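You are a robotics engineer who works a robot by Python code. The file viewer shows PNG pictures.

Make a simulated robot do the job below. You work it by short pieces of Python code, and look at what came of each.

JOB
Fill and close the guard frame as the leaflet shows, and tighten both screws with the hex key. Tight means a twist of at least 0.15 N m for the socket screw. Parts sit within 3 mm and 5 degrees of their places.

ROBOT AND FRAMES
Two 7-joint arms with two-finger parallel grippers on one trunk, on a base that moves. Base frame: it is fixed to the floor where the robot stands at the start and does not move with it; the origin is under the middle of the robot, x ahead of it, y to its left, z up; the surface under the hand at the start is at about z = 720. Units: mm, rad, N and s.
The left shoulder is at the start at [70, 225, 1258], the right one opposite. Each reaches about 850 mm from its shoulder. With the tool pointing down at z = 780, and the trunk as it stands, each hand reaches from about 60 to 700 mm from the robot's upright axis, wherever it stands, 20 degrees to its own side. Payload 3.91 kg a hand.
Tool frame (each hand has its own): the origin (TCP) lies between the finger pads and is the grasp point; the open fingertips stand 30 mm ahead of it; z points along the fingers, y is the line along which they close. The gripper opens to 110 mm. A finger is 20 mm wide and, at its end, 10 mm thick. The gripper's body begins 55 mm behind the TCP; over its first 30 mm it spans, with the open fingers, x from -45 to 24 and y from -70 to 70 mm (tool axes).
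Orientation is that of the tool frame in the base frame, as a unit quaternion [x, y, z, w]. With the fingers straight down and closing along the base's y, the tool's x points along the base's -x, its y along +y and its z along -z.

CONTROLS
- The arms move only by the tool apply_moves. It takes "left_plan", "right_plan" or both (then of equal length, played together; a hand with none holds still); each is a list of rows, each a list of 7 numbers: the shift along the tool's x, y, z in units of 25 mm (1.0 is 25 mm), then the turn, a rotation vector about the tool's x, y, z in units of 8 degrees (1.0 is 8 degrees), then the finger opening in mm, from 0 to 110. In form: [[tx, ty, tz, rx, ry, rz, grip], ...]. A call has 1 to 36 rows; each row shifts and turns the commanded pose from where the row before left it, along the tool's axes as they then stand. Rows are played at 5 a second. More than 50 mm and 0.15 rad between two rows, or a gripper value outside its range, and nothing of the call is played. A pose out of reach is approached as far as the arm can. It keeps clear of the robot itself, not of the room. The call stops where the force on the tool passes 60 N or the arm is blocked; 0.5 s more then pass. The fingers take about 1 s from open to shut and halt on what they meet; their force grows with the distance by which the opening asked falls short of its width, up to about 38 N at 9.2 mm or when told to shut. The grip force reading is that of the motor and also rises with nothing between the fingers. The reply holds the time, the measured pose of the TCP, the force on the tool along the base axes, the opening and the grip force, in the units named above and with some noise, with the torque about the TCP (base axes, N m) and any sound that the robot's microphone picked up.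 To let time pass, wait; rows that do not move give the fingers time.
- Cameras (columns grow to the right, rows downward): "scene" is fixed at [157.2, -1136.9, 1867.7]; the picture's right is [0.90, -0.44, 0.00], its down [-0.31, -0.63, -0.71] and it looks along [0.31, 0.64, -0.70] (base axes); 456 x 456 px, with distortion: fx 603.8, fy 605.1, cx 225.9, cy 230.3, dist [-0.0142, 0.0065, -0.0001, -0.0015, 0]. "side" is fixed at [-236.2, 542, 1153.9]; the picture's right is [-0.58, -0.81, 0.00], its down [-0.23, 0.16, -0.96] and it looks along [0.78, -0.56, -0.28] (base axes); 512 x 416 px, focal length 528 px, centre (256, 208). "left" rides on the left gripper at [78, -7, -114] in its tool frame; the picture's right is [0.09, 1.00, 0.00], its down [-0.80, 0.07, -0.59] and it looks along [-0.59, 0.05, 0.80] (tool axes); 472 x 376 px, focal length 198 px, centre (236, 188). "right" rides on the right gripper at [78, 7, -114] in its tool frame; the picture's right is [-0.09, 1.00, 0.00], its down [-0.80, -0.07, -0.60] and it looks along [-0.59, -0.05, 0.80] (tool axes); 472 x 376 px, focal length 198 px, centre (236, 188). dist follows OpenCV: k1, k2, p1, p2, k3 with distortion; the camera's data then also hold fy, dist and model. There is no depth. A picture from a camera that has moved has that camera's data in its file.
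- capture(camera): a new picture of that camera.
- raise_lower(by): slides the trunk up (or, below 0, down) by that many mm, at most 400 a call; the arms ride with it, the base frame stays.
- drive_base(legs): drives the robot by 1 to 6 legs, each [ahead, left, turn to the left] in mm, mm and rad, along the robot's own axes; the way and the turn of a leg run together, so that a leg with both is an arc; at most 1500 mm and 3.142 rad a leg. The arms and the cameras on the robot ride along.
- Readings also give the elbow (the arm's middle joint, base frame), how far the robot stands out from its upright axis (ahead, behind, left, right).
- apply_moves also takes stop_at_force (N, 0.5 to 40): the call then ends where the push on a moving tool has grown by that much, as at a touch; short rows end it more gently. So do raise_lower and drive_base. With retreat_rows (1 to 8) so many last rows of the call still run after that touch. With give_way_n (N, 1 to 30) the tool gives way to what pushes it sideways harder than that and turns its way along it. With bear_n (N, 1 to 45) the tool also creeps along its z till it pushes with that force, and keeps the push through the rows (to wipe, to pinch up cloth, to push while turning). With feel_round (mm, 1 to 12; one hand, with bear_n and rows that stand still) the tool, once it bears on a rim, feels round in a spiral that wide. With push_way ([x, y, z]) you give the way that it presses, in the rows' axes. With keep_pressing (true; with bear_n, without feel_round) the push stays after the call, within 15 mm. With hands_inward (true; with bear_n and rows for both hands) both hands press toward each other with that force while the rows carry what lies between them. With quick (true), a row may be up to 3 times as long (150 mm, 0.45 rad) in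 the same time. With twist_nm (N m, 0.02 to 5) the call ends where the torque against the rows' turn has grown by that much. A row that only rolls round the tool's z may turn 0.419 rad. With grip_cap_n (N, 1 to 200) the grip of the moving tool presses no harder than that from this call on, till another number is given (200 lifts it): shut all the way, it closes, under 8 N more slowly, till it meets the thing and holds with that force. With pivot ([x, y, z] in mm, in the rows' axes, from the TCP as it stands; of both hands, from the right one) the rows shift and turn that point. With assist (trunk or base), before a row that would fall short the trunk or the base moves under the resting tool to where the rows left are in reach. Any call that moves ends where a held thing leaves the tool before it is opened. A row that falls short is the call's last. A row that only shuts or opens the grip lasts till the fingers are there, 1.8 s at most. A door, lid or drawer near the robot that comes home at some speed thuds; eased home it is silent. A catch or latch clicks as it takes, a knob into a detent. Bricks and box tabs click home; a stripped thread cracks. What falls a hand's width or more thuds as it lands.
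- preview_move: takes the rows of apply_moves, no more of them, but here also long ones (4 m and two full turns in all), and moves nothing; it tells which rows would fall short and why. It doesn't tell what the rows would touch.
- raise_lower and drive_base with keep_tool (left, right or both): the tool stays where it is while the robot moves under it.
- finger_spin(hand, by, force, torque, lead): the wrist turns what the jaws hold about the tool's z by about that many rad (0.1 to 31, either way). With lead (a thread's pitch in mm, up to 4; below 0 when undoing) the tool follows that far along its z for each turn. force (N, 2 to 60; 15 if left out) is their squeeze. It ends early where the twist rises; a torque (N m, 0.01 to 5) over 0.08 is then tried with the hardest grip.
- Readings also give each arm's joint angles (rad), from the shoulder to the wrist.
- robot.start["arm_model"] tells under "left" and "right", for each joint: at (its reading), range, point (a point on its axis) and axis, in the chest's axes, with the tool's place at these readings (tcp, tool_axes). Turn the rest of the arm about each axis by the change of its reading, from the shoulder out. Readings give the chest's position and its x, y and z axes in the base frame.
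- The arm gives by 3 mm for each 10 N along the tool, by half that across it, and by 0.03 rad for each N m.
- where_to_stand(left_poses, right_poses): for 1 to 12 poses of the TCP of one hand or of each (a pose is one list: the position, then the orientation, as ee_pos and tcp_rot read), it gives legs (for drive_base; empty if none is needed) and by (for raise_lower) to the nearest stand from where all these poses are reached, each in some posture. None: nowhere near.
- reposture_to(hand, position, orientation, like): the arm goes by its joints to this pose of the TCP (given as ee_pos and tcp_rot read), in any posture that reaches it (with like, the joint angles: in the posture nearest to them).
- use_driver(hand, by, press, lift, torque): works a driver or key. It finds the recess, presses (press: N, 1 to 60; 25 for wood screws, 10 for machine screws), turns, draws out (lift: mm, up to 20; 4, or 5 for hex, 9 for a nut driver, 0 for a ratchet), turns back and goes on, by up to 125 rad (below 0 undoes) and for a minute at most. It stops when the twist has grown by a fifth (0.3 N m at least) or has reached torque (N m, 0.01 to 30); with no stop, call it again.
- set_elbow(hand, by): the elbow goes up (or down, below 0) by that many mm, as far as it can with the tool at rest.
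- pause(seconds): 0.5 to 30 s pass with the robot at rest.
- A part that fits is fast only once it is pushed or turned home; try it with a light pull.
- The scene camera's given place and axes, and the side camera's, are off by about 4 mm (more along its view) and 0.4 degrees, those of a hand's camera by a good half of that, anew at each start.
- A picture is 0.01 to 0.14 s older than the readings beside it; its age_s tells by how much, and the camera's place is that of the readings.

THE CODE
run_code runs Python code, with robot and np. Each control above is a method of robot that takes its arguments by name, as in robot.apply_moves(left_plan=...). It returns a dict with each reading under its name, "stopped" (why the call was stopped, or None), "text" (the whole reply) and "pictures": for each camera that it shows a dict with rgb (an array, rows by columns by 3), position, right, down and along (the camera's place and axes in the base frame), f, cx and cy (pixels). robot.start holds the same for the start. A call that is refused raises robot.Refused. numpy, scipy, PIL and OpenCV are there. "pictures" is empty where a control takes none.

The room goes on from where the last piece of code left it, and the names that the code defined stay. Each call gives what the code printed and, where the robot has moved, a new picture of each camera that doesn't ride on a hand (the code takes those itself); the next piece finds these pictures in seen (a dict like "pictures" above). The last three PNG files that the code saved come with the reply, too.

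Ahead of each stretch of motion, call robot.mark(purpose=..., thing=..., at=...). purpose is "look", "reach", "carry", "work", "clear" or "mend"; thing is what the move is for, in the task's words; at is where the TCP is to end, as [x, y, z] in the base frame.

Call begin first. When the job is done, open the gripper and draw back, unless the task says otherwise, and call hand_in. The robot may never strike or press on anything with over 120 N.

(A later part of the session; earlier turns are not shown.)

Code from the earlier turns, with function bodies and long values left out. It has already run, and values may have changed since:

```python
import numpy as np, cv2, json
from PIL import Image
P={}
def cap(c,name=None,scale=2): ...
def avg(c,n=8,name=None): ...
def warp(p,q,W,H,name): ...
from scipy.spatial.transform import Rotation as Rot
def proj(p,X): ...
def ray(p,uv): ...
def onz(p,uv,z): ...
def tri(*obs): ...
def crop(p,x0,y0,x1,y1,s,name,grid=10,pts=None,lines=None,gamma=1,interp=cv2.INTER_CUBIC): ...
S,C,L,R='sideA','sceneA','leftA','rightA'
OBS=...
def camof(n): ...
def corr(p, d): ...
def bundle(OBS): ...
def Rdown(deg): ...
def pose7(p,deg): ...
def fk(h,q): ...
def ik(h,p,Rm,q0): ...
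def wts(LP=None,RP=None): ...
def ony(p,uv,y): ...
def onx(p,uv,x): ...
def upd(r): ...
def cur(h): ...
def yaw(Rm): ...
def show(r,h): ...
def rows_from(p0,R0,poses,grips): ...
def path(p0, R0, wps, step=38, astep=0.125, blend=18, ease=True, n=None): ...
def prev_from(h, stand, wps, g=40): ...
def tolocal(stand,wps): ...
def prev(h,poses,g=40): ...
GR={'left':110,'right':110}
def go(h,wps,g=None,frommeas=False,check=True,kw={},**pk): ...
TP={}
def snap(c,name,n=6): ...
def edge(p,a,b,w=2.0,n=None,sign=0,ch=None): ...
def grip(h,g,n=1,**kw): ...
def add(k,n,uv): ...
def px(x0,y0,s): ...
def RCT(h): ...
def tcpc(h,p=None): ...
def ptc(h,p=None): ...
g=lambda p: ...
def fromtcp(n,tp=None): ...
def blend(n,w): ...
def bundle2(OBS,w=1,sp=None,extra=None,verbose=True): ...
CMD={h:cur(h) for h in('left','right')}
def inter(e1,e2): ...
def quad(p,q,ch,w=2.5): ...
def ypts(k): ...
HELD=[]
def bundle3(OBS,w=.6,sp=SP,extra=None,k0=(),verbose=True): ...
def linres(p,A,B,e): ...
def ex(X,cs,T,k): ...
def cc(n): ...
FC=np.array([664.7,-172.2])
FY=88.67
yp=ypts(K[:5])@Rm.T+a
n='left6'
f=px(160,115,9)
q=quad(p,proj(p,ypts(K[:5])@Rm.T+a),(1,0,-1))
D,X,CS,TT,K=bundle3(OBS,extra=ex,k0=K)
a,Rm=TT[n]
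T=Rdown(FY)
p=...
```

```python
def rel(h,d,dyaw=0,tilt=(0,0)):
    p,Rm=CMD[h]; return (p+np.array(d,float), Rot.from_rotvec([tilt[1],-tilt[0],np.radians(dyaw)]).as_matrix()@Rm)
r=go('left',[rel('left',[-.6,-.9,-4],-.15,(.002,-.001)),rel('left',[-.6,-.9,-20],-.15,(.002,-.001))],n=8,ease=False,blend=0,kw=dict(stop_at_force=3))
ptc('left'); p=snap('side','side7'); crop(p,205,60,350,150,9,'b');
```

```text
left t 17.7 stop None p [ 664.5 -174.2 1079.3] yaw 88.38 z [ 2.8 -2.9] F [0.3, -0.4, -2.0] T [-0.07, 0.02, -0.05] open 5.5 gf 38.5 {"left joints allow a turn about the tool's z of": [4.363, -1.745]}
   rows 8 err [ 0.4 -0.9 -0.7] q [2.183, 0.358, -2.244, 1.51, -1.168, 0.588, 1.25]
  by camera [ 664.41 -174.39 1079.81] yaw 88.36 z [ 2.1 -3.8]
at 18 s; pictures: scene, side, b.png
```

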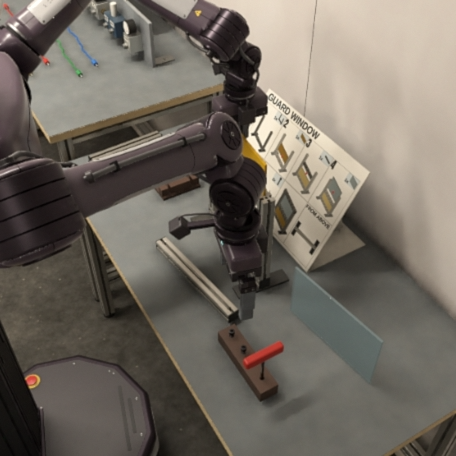

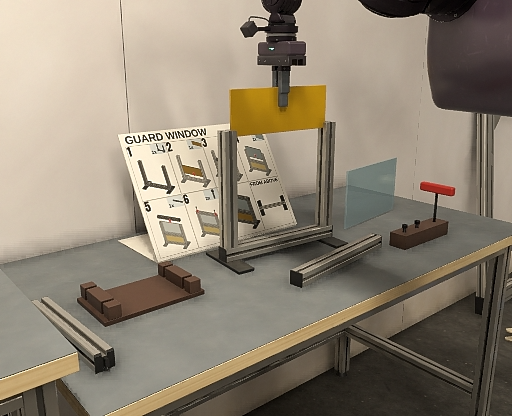

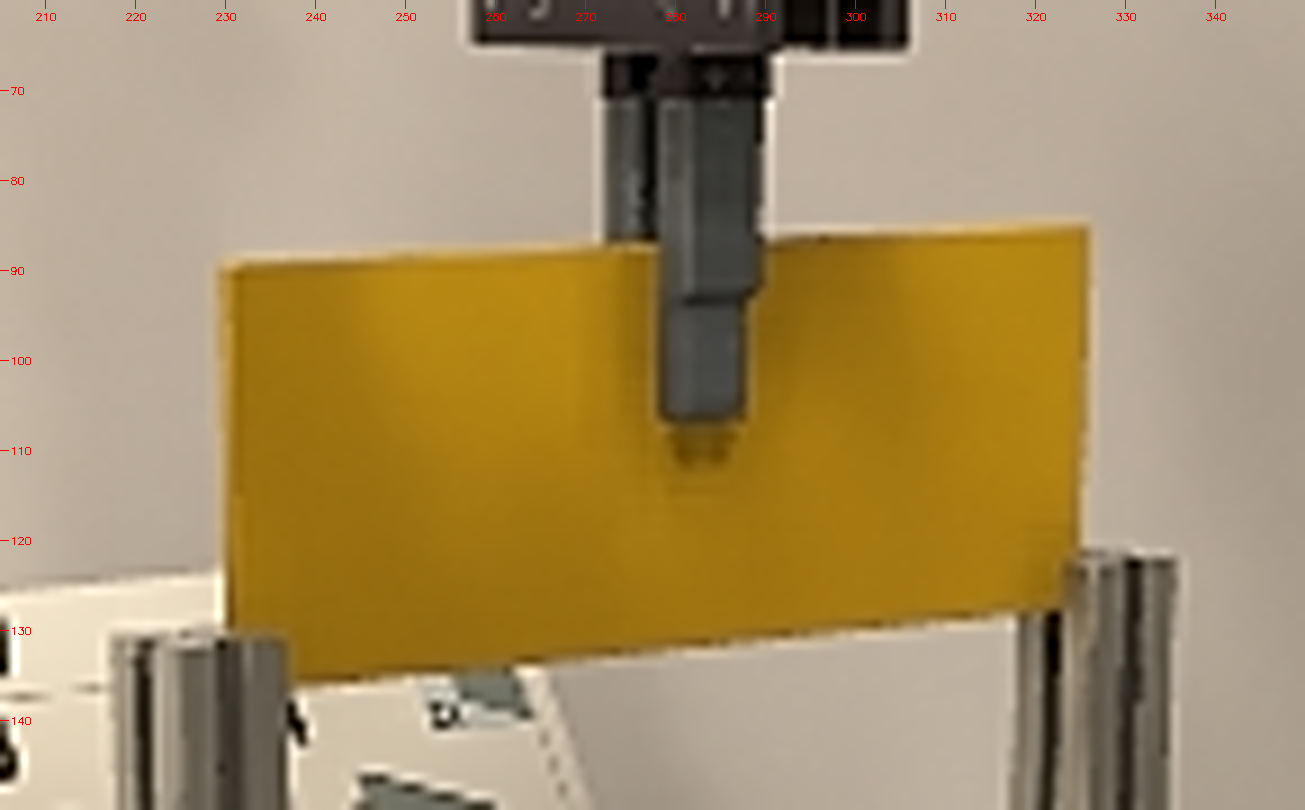

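```python
r=go('left',[([664.5,-171.7,1060],88.72),([664.5,-171.7,846],88.72)],step=10,ease=False,blend=0,kw=dict(stop_at_force=5))
if not r['stopped']:
    r=go('left',[rel('left',[0,0,-16])],n=8,ease=False,kw=dict(stop_at_force=5))
ptc('left'); p=snap('side','side7'); crop(p,195,110,350,280,6,'b',pts=[X[k] for k in('pL','pR','fLL','fRR')]);
p=snap('left','left7'); crop(p,0,0,472,230,3,'a',pts=list(X.values()),grid=20);
```

```text
left t 27.5 stop None p [ 665.3 -173.9  844.3] yaw 88.54 z [ 1.4 -1.4] F [0.0, 0.9, -1.8] T [0.0, 0.05, 0.03] open 5.5 gf 37.4 {"left joints allow a turn about the tool's z of": [4.363, -2.094]}
   rows 24 err [ 0.8 -2.2 -1.7] q [1.628, 0.323, -2.217, 1.292, -0.969, 0.211, 1.19]
left t 29.5 stop stopped in row 8 (left hand): the force on the tool changed by as much as was asked; the commanded pose now lies on the row's line, as far along as the tool got p [ 664.7 -171.5  834.7] yaw 88.54 z [ 1.4 -1.4] F [-0.1, -0.2, -0.1] T [0.07, -0.01, -0.01] open 5.5 gf 38.2 {"left joints allow a turn about the tool's z of": [4.363, -2.094], 'stopped in row 8 (left hand)': "the force on the tool changed by as much as was asked; the commanded pose now lies on the row's line, as far along as the tool got"}
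   rows 8 err [0.2 0.2 4.7] q [1.606, 0.314, -2.218, 1.269, -0.96, 0.204, 1.183]
  by camera [ 664.33 -171.88  835.3 ] yaw 88.58 z [2.3 1.4]
at 30 s; pictures: scene, side, b.png, a.png
```

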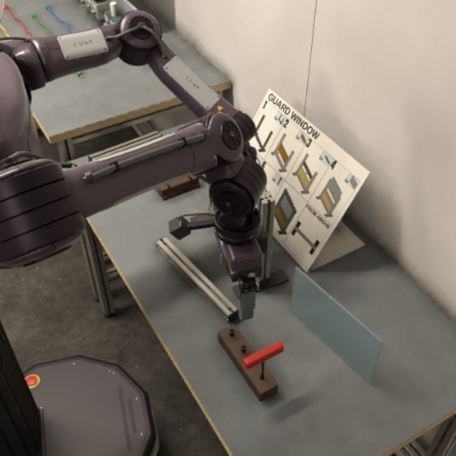

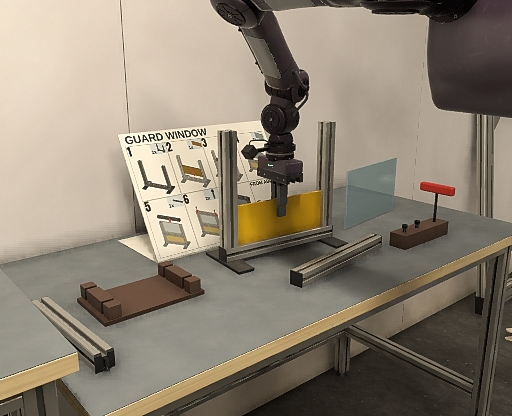

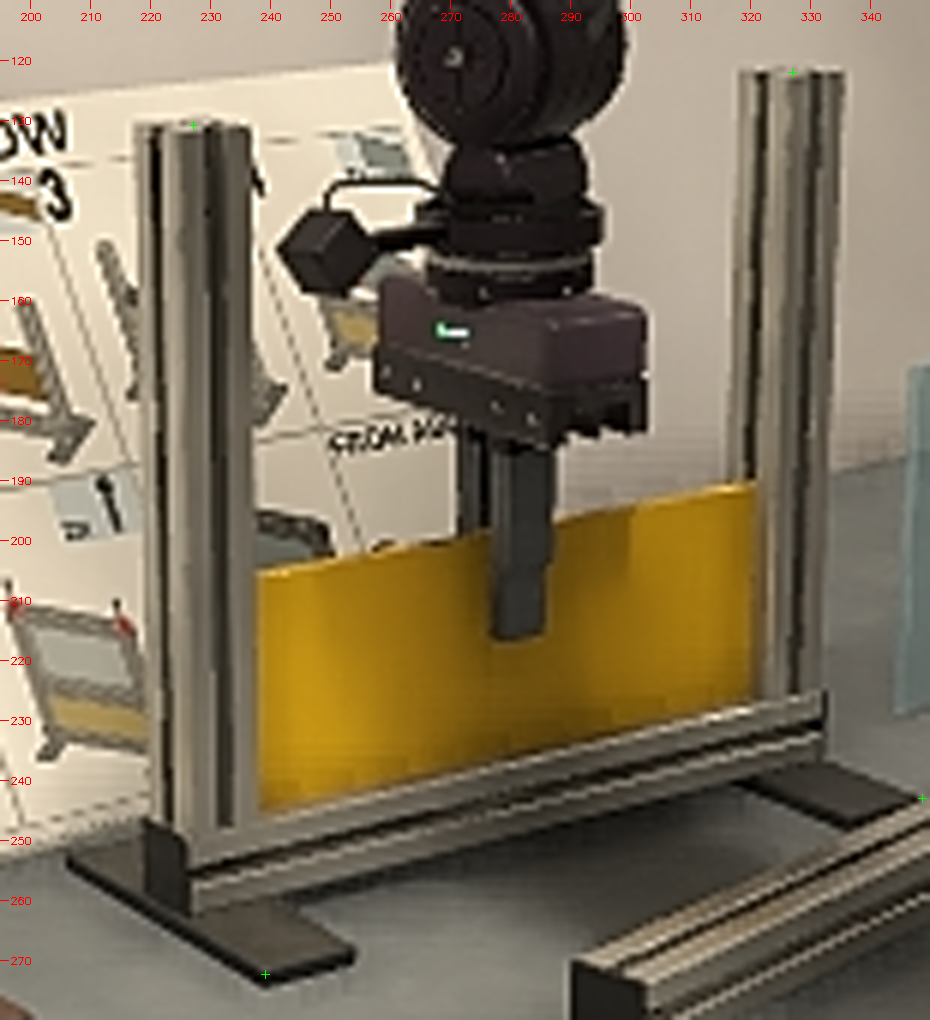

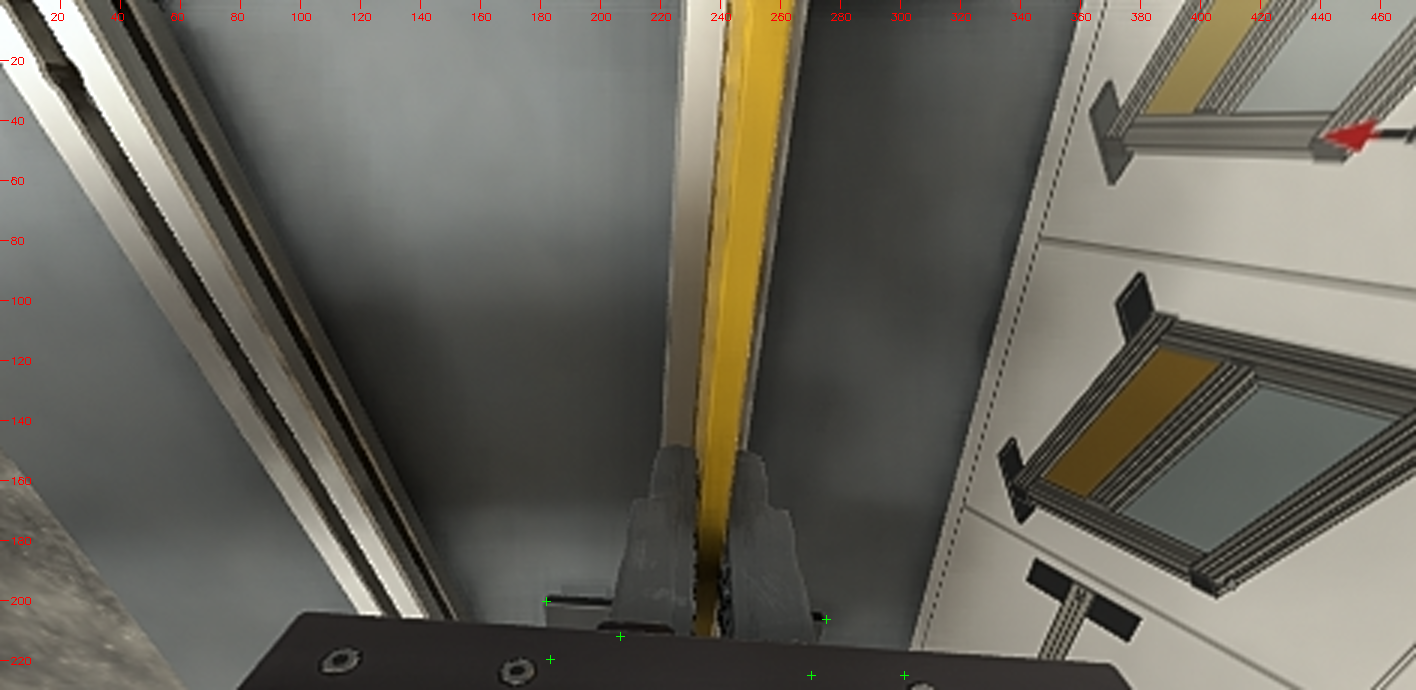

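```python
def go(h,wps,g=None,frommeas=False,check=True,kw={},pre=0,post=0,**pk):
    p0,R0=cur(h) if frommeas else CMD[h]
    poses=path(p0,R0,wps,**pk); poses=[(p0,R0)]*pre+poses+[poses[-1]]*post
    if g is None: g=GR[h]
    gs=[g]*len(poses) if np.isscalar(g) else g(len(poses))
    rows=rows_from(p0,R0,poses,gs)
    if check:
        t=robot.preview_move(**{h+'_plan':rows})['text']
        if 'every row' not in t: print('NOT MOVED',t); raise RuntimeError(t)
    r=upd(robot.apply_moves(**{h+'_plan':rows},**kw)); GR[h]=gs[-1]
    CMD[h]=poses[-1]
    if r['stopped']:
        c=cur(h)[0]; best=None; al=[(p0,R0)]+poses
        for (a,Ra),(b,Rb) in zip(al,al[1:]):
            d=b-a
            if d@d<1e-9: continue
            t=np.clip((c-a)@d/(d@d),0,1); q=a+t*d; e=np.linalg.norm(q-c)
            if best is None or e<best[0]: best=(e,q,Ra@Rot.from_rotvec(t*Rot.from_matrix(Ra.T@Rb).as_rotvec()).as_matrix())
        CMD[h]=best[1:] if best and "row's line" in r['stopped'] else cur(h)
    show(r,h); print('   rows',len(rows),'err',cur(h)[0]-CMD[h][0],'q',r[h+'_joint angles'])
    return r
def show(r,h):
    p,Rm=cur(h); print(h,'t',r.get('time_s'),'stop',r['stopped'],'p',p,'yaw %.2f'%yaw(Rm),'z',np.round(Rm[:2,2]*1000,1),'F',r[h+'_wrist_force'],'T',r[h+'_torque'],'open',r[h+'_opening'],'gf',r[h+'_grip_force'], {k:v for k,v in r.items() if k not in robot.start and k!='pictures' and not k.startswith('stopped')})
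CMD['left']=(np.array([664.5,-171.7,834.7]),Rdown(88.72))
print(prev('left',tolocal(None,[([664.5,-171.7,895],88.7),([535,-150,905],95),([520,100,915],140),([522,338,910],187),([545,343,762],187),([545,343,860],187),([535,200,930],150),([600,-100,1075],90),([665,-173,1060],88.6),([665,-173,870],88.6)])))
robot.mark(purpose='clear',thing='yellow panel',at=[664.5,-171.7,895])
r=grip('left',50)
r=go('left',[([664.5,-171.7,898],88.7),([620,-168,902],88.7)],blend=8,step=30)
robot.mark(purpose='reach',thing='middle bar',at=[545,343,762])
r=go('left',[([530,-140,905],95),([520,100,915],140),([522,338,910],187)],g=54,post=1)
ptc('left'); p=snap('left','left8'); crop(p,0,0,472,230,3,'a',pts=list(X.values()),grid=20); crop(p,190,0,340,225,6,'b',pts=list(X.values()));
```

```text
every row is in reach
left t 30.4 stop None p [ 665.  -173.3  834.1] yaw 88.46 z [-2.8  0. ] F [-0.2, -0.3, 0.3] T [-0.03, 0.01, -0.01] open 49.9 gf 0.1 {'left_mean force': [-0.18, -0.01, -0.1], 'right_mean force': [0.0, -0.04, -0.37], "left joints allow a turn about the tool's z of": [4.363, -2.094]}
left t 32.6 stop None p [ 620.2 -168.3  901.9] yaw 88.46 z [-2.8  0. ] F [0.5, -0.4, 0.2] T [0.02, -0.04, -0.01] open 49.9 gf 0.1 {"left joints allow a turn about the tool's z of": [4.538, -1.92]}
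   rows 6 err [ 0.2 -0.3 -0.1] q [1.766, 0.45, -2.154, 1.592, -1.068, 0.164, 1.304]
left t 37.4 stop None p [522.7 337.6 910.9] yaw 186.88 z [-1.6 -6.1] F [0.2, 0.0, 0.0] T [0.01, 0.02, 0.03] open 54.1 gf 0.0 {"left joints allow a turn about the tool's z of": [4.538, -1.396]}
   rows 19 err [ 0.7 -0.4  0.9] q [1.766, 1.728, -2.002, 1.466, -1.33, 0.002, 1.634]
  by camera [522.36 337.74 909.74] yaw 186.89 z [-2.3 -5.5]
at 37 s; pictures: scene, side, a.png, b.png
```

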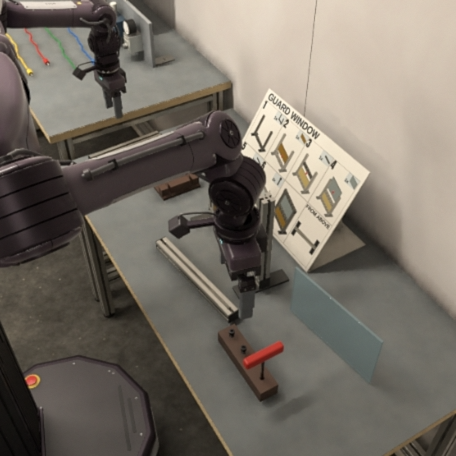

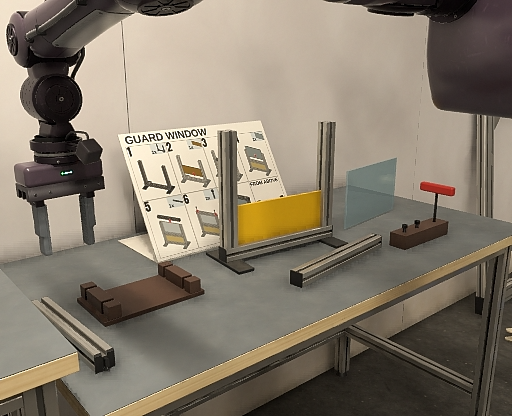

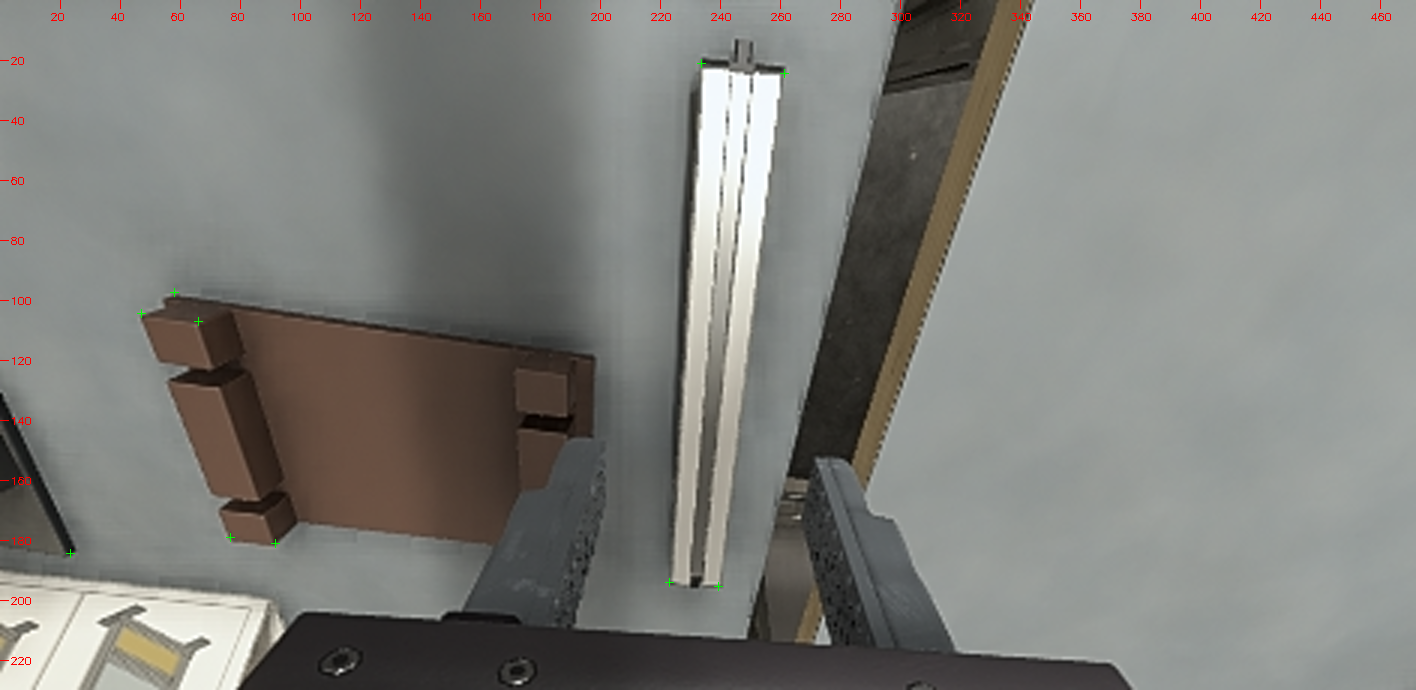

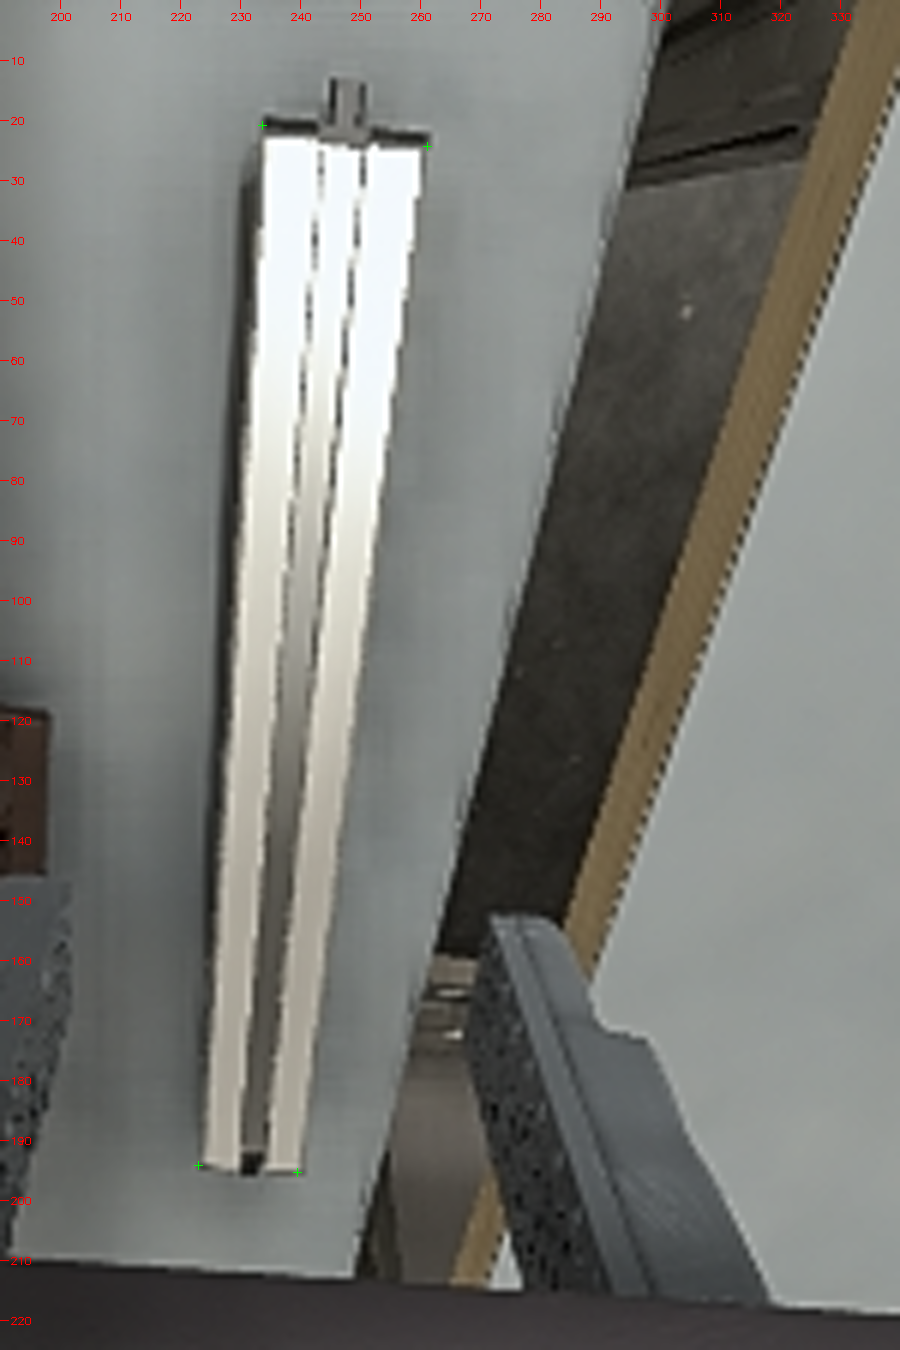

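```python
p=cc('left8'); snap('side','side8'); snap('scene','scene8')
Image.fromarray(np.hstack([crop(p,225,5,270,40,16,None,grid=5),crop(p,210,175,255,210,16,None,grid=5)])).save('a.png')
crop(p,0,85,130,200,8,'b'); crop(cc('side8'),85,340,125,380,22,'c',gamma=.5,grid=5);
T=Rdown(187); c0=np.array([545,343,750.5])
for ab in (((233.7,26),(223.8,190)),((260.3,28),(239.9,190))):
    e=edge(p,*ab,w=1.5); print(e[2],[T.T@(onz(p,u,750.5)-c0) for u in e[:2]])
e=edge(p,(340,16),(290,158),w=2); print([T.T@(onz(p,u,816)-c0) for u in e[:2]])
print(tri((cc(S),(77.5,351.5)),(cc(C),(50,138))))
for k in ('mNL','mNR','mFL','mFR'): print(k,X[k],T.T@(X[k]-c0))
```

```text
0.28969293435353516 [array([113.49, -12.98,   0.  ]), array([-107.05,  -12.01,    0.  ])]
0.2154015782587007 [array([114.33,  14.82,   0.  ]), array([-104.56,   15.76,    0.  ])]
[array([123.92,  70.83, -65.5 ]), array([ -3.67,  63.99, -65.5 ])]
(array([334.14, 389.77, 814.83]), [array([0.7, 0.7]), array([ 0.1, -0.4])])
mNL [426.4  344.35 748.27] [117.55  15.8    2.23]
mNR [429.74 314.82 747.79] [117.83 -13.92   2.71]
mFL [659.84 372.83 748.86] [-117.62   15.61    1.64]
mFR [664.31 344.01 747.67] [-118.55  -13.53    2.83]
at 37 s; pictures: a.png, b.png, c.png
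```

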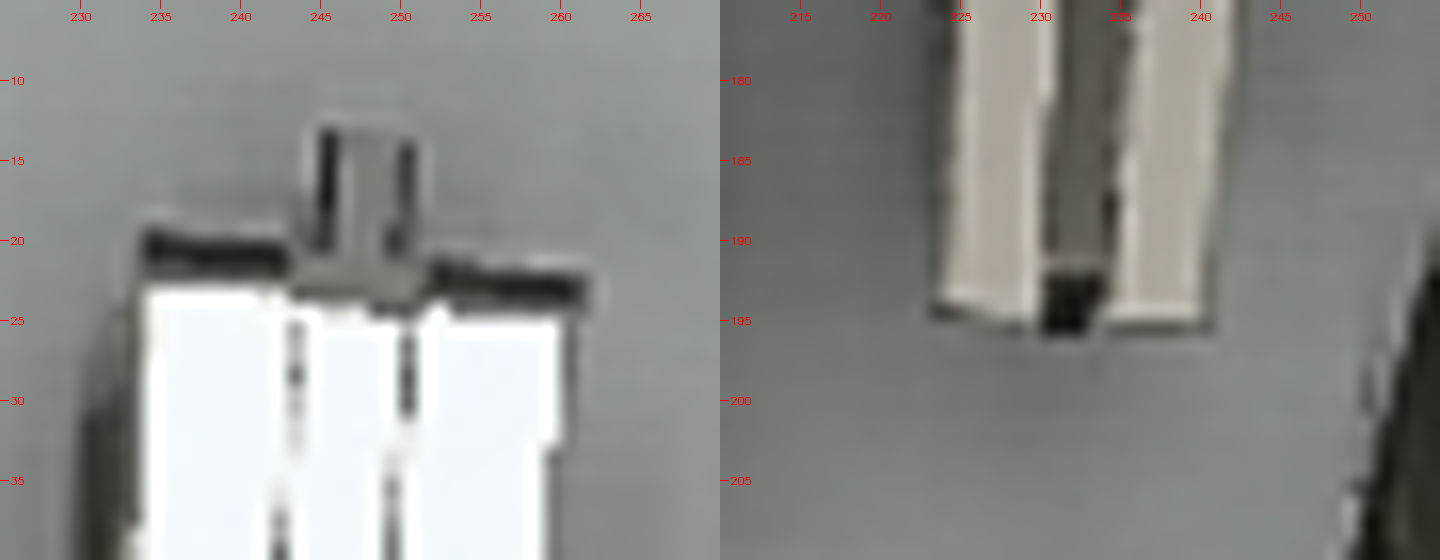

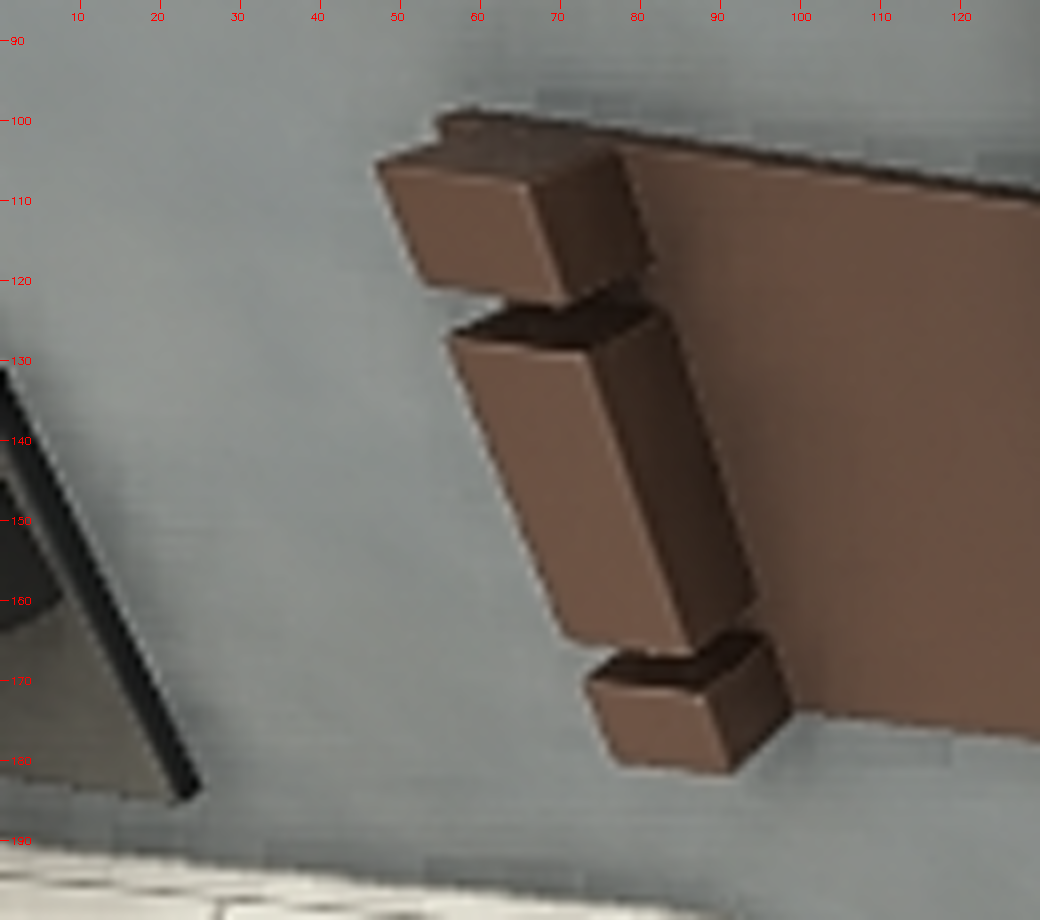

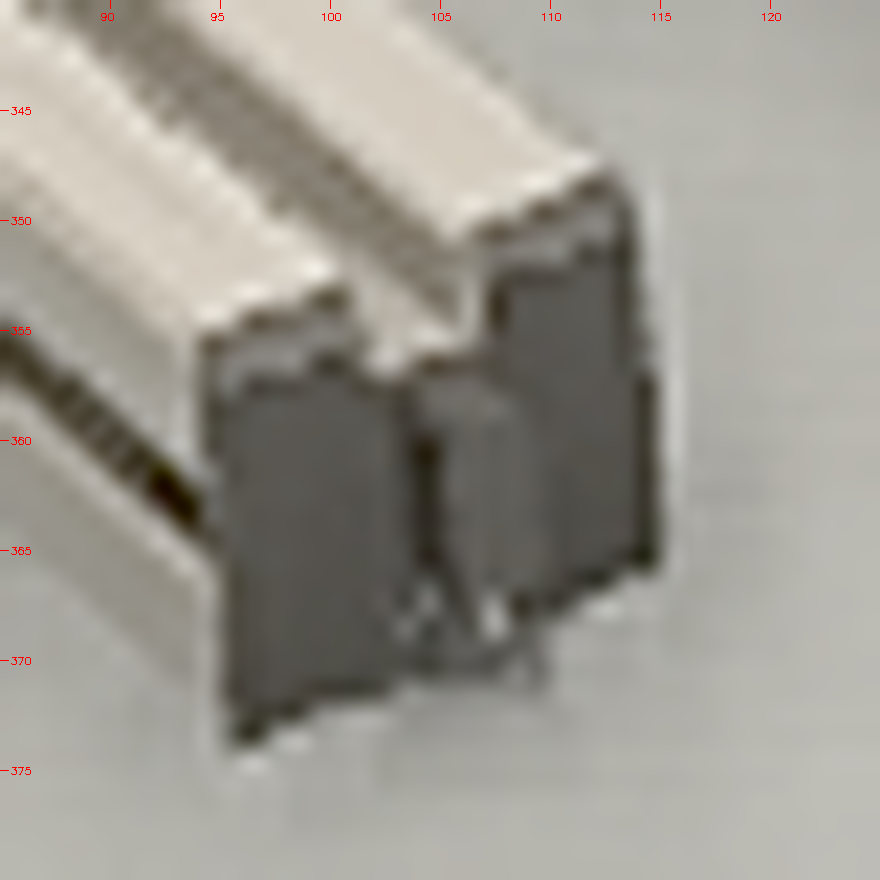

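```python
n='left8'; f=px(0,85,8)
add('r2',n,f(375,165)); add('r3',n,f(527,183)); add('r4',n,f(733,775)); add('r5',n,f(616,764)); add('fLB',n,f(183,803)); add('r1',n,f(467,107))
add('mNR',n,(233.6,22.4)); add('mNL',n,(260.8,24.9)); add('mFR',n,(223.5,194.1)); add('mFL',n,(240.4,195.1))
add('mNL',L,(363.6,56.1)); add('mNR',L,(349.3,56.1)); del OBS['mNL'][C],OBS['mNR'][C]
def ex2(X,cs,T,k):
    zs=np.array([X[q][2] for q in('mNL','mNR','mFL','mFR')]); zt=np.array([X[q][2] for q in('tLF','tLB','tRF','tRB')])
    return np.r_[ex(X,cs,T,k),(zs-zs.mean())/.2,(zt-zt.mean())/.2,(zs.mean()-zt.mean())/.5]
D,X,CS,TT,K=bundle3(OBS,extra=ex2,k0=K); print(K)
for k in ('mNL','mNR','mFL','mFR'): print(k,X[k],T.T@(X[k]-c0))
print(X['pL'],X['pR'],(X['pL']+X['pR'])/2,X['tLF'])
p=cc(n); z=X['mNL'][2]
for uv in [(233.6,19.5),(261.8,22.2),(223,195),(240.8,196)]: print(T.T@(onz(p,uv,z)-c0))
for uv in [(244.8,13.0),(251.2,13.6),(247,23.8),(232,191.9)]: print(T.T@(onz(p,uv,z-8)-c0))
```

```text
cost 84.4 rms 0.24899975767538432
[[ 0.88  1.15 -0.31  0.55  0.11  0.53]
 [-0.41  0.1  -0.29 -0.4   0.05 -0.13]
 [-0.2  -0.24  0.03 -0.4   1.25 -0.3 ]
 [ 0.53  0.69 -0.31 -0.09  0.58 -0.43]]
left1 [ 0.65  0.37 -0.34  0.23 -0.21  0.1 ] fit-reading [ 0.38 -0.03 -0.78] fit-cam [0.09 0.41 0.83]
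left2 [ 0.8   0.74  1.57  0.34 -0.42  0.4 ] fit-reading [-0.    0.25  0.61] fit-cam [0.8  0.36 0.65]
left3 [-0.85  0.29 -0.06 -0.    0.5   0.32] fit-reading [ 0.16 -0.21 -0.06] fit-cam [-1.09  0.6   0.02]
left4 [-0.16 -0.76 -0.24  0.05  0.64 -0.31] fit-reading [-0.14 -0.4   0.05] fit-cam [ 0.05 -0.17 -0.3 ]
left5 [ 0.59 -1.57 -0.03 -0.64 -0.63  0.17] fit-reading [ 0.55 -0.34 -0.05] fit-cam [-0.24 -1.06  0.04]
left6 [-0.54  0.14 -0.41 -0.52  0.86 -0.14] fit-reading [ 0.01 -0.38 -0.02] fit-cam [-0.57  0.71 -0.38]
left8 [-0.08 -0.22 -0.55  0.66  0.21 -1.18] fit-reading [-0.17 -0.03 -0.69] fit-cam [ 0.17 -0.17  0.48]
leftA [-0.32  0.47  0.47  0.13  0.19  0.55] fit-reading [-0.3   0.26 -0.08] fit-cam [0.13 0.08 0.59]
rightA [0.12 0.12 0.14 0.03 0.02 0.19] fit-reading [0.35 0.29 0.16] fit-cam [-0.41 -0.31 -0.1 ]
[  0.36 125.98  -9.97  94.85   0.     2.94]
mNL [426.73 344.35 748.72] [117.23  15.76   1.78]
mNR [430.48 315.25 748.67] [117.05 -13.59   1.83]
mFL [659.15 373.68 748.79] [-117.03   16.54    1.71]
mFR [663.09 344.57 748.72] [-117.4   -12.83    1.78]
[ 667.55  -36.92 1007.44] [ 661.84 -306.83 1007.39] [ 664.7  -171.88 1007.41] [475.21 -80.75 749.18]
[119.32 -13.76   1.78]
[119.74  16.39   1.78]
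[-118.99  -13.52    1.78]
[-118.45   18.11    1.78]
[126.23  -2.33   9.78]
[126.35   4.59   9.78]
[117.54   1.1    9.78]
[-116.81    2.15    9.78]
at 37 s; pictures: none, as the robot has not moved
```

```python
r=go('left',[([544.8,344.2,810],187.2),([544.8,344.2,768],187.2)],g=46,step=30,blend=10)
r=go('left',[([544.8,344.4,754],187.2)],n=3,ease=False,kw=dict(stop_at_force=4))
ptc('left'); p=snap('left','left9'); crop(p,0,0,472,230,3,'a',pts=list(X.values()),grid=20)
p=snap('side','side9'); crop(p,0,220,150,390,6,'b');
```

```text
left t 39.3 stop None p [546.  342.4 766.8] yaw 186.77 z [0. 0.] F [0.4, -0.5, -0.4] T [-0.05, 0.02, 0.0] open 46.0 gf 0.1 {"left joints allow a turn about the tool's z of": [4.887, -1.222]}
   rows 7 err [ 1.2 -1.8 -1.2] q [1.278, 1.375, -2.119, 1.162, -0.759, 0.244, 1.799]
left t 40.5 stop None p [545.4 343.2 752.8] yaw 186.77 z [-2.  -0.1] F [0.0, -0.3, 0.2] T [0.02, -0.02, -0.01] open 46.0 gf 0.0 {"left joints allow a turn about the tool's z of": [4.887, -1.222]}
   rows 3 err [ 0.6 -1.2 -1.2] q [1.227, 1.337, -2.122, 1.122, -0.709, 0.267, 1.822]
  by camera [545.34 343.54 751.81] yaw 186.85 z [-0.9 -1.5]
at 40 s; pictures: scene, side, a.png, b.png
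```

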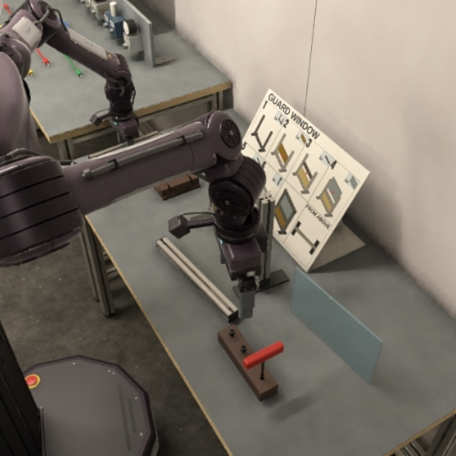

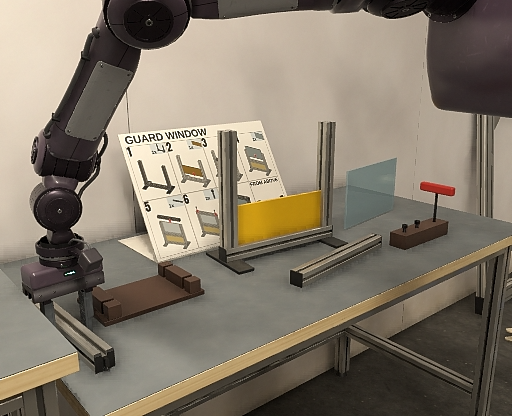

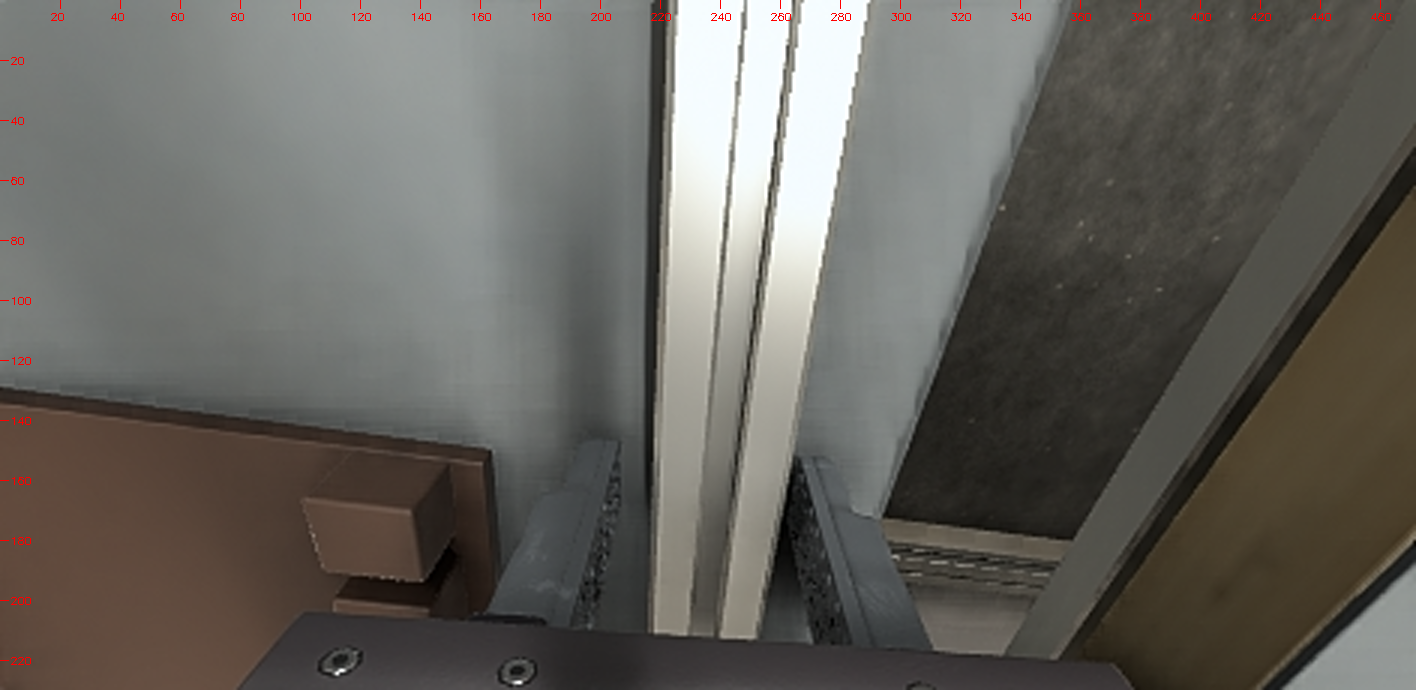

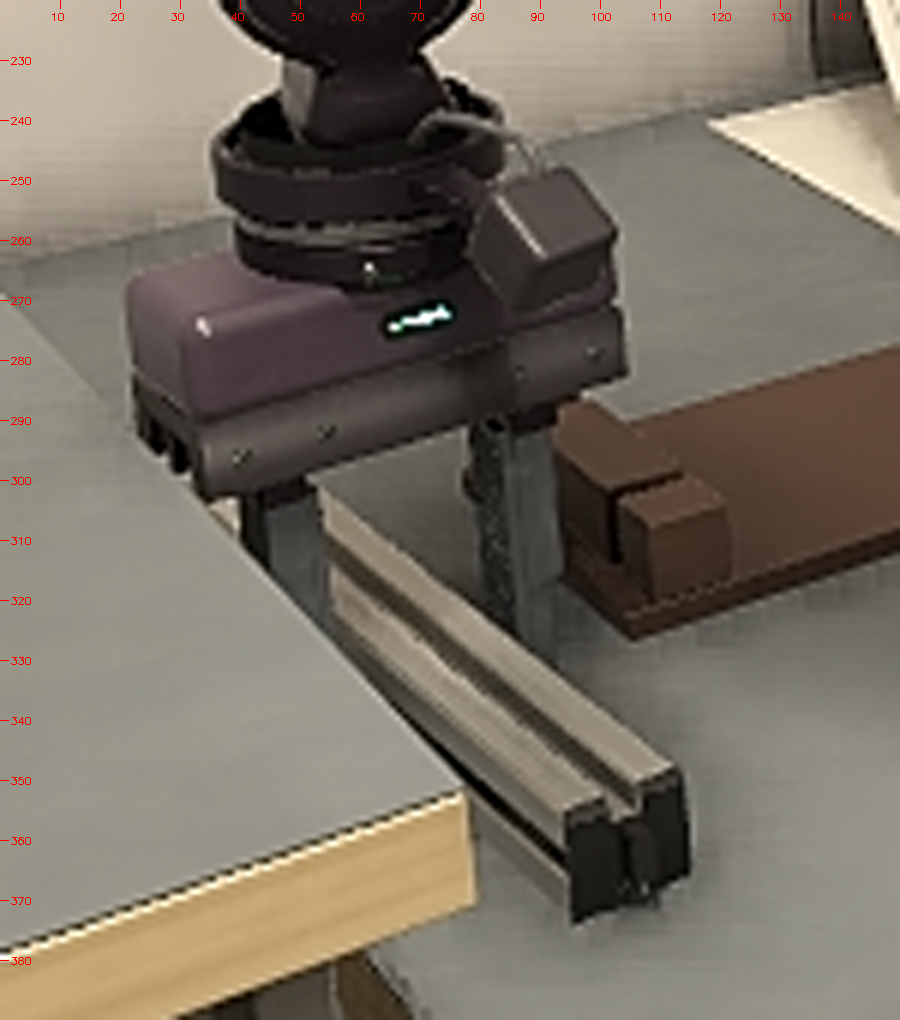

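```python
r=grip('left',0)
ptc('left'); snap('left','left10'); snap('side','side10'); snap('scene','scene10')
def postgap(poses,pts,top=1008):
    T=Rdown(FY); m=1e9
    for a,Rm in poses:
        Q=np.array(pts)@Rm.T+a
        for k in('pL','pR'):
            d=(Q-X[k])@T; dd=np.c_[np.maximum(np.abs(d[:,:2])-15,0),np.maximum(Q[:,2]-top,0)]; m=min(m,np.linalg.norm(dd,axis=1).min())
    return m
barpts=[[x,y,34] for x in np.linspace(-126,126,12) for y in(-15,15)]
for W in ([([544,342,865],187.2),([535,200,975],152),([565,20,1070],112),([650,-150,1068],90)],[([544,342,865],187.2),([530,180,930],145),([545,0,1020],105),([590,-110,1072],92),([650,-160,1068],89)]):
    ps=path(*CMD['left'],W); print(len(ps),postgap(path(*CMD['left'],W,n=150),barpts),prev('left',ps+tolocal(None,[([664.7,-172,1050],88.7),([664.7,-172,870],88.7)])))
```

```text
left t 41.4 stop None p [544.5 343.5 752.3] yaw 186.88 z [0. 0.] F [0.3, 0.6, 1.1] T [0.03, 0.02, 0.04] open 30.0 gf 38.4 {'left_mean force': [-0.05, -0.08, 0.66], 'right_mean force': [0.04, 0.04, 0.01], "left joints allow a turn about the tool's z of": [4.887, -1.222]}
  by camera [545.6  343.72 752.51] yaw 186.91 z [-1.  -0.8]
21 13.780037908188522 left hand would fall short: row 21, 22, 23 (row 21: joint 1, 2, 5 at its end (1 is at the shoulder); short by 16.0 mm and 0.035 rad; another posture of the arm reaches the last pose; with assist the robot looks for a place from which the rows are in reach)
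22 26.000000000000227 every row is in reach
at 41 s; pictures: scene, side
```

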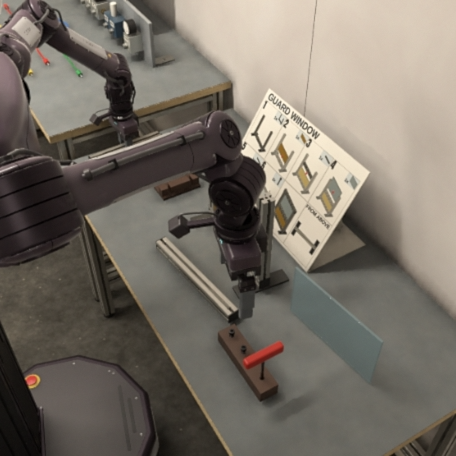

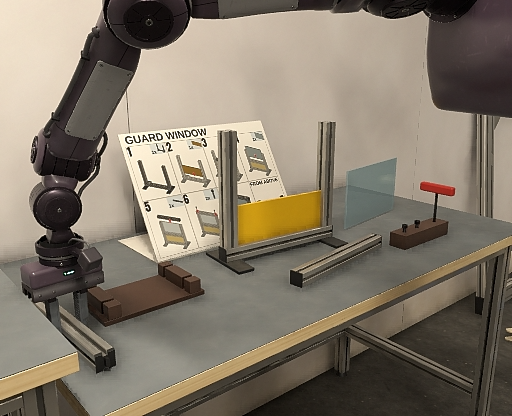

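```python
robot.mark(purpose='carry',thing='middle bar',at=[664.7,-172,871])
W=[([544,342,862],187.2),([530,170,905],143),([545,-10,1010],103),([590,-115,1074],92),([664.4,-171.5,1076],88.75),([664.4,-171.5,1049],88.75)]
ps=path(*CMD['left'],W,blend=10); print(len(ps),postgap(path(*CMD['left'],W,n=150,blend=10)[:-4],barpts),prev('left',ps+tolocal(None,[([664.7,-172,870],88.7)])))
r=go('left',W,blend=10,post=2)
ptc('left'); p=snap('left','left11'); snap('scene','scene11'); snap('side','side11')
crop(p,0,0,472,230,3,'a',pts=list(X.values()),grid=20);
def box(x0,x1,y0,y1,z0,z1):
    V=np.array([[x,y,z] for x in(x0,x1) for y in(y0,y1) for z in(z0,z1)],float)
    return np.array([(V[i],V[j]) for i in range(8) for j in range(i) if bin(i^j).count('1')==1])
a,Rm=cur('left')
Image.fromarray(np.vstack([crop(cc('side11'),210,95,345,145,10,None),crop(cc('side11'),210,95,345,145,10,None,lines=box(-119.5,119.5,-15,15,3.5,33.5)@Rm.T+a)])).save('b.png')
crop(cc('scene11'),235,160,290,215,16,'c');
```

```text
23 23.246872481932087 every row is in reach
left t 47.2 stop None p [ 664.1 -171.5 1048.5] yaw 88.87 z [ 2.8 -2.9] F [0.4, 1.0, -1.6] T [0.01, 0.01, 0.01] open 30.0 gf 38.3 {'left_mean force': [0.02, 0.11, -2.25], 'right_mean force': [0.23, -0.05, 0.04], "left joints allow a turn about the tool's z of": [4.363, -1.745]}
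   rows 25 err [-0.3  0.  -0.5] q [2.072, 0.4, -2.161, 1.499, -1.218, 0.48, 1.227]
  by camera [ 664.72 -170.59 1049.22] yaw 88.88 z [ 0.4 -1.5]
at 47 s; pictures: scene, side, a.png, b.png, c.png
```

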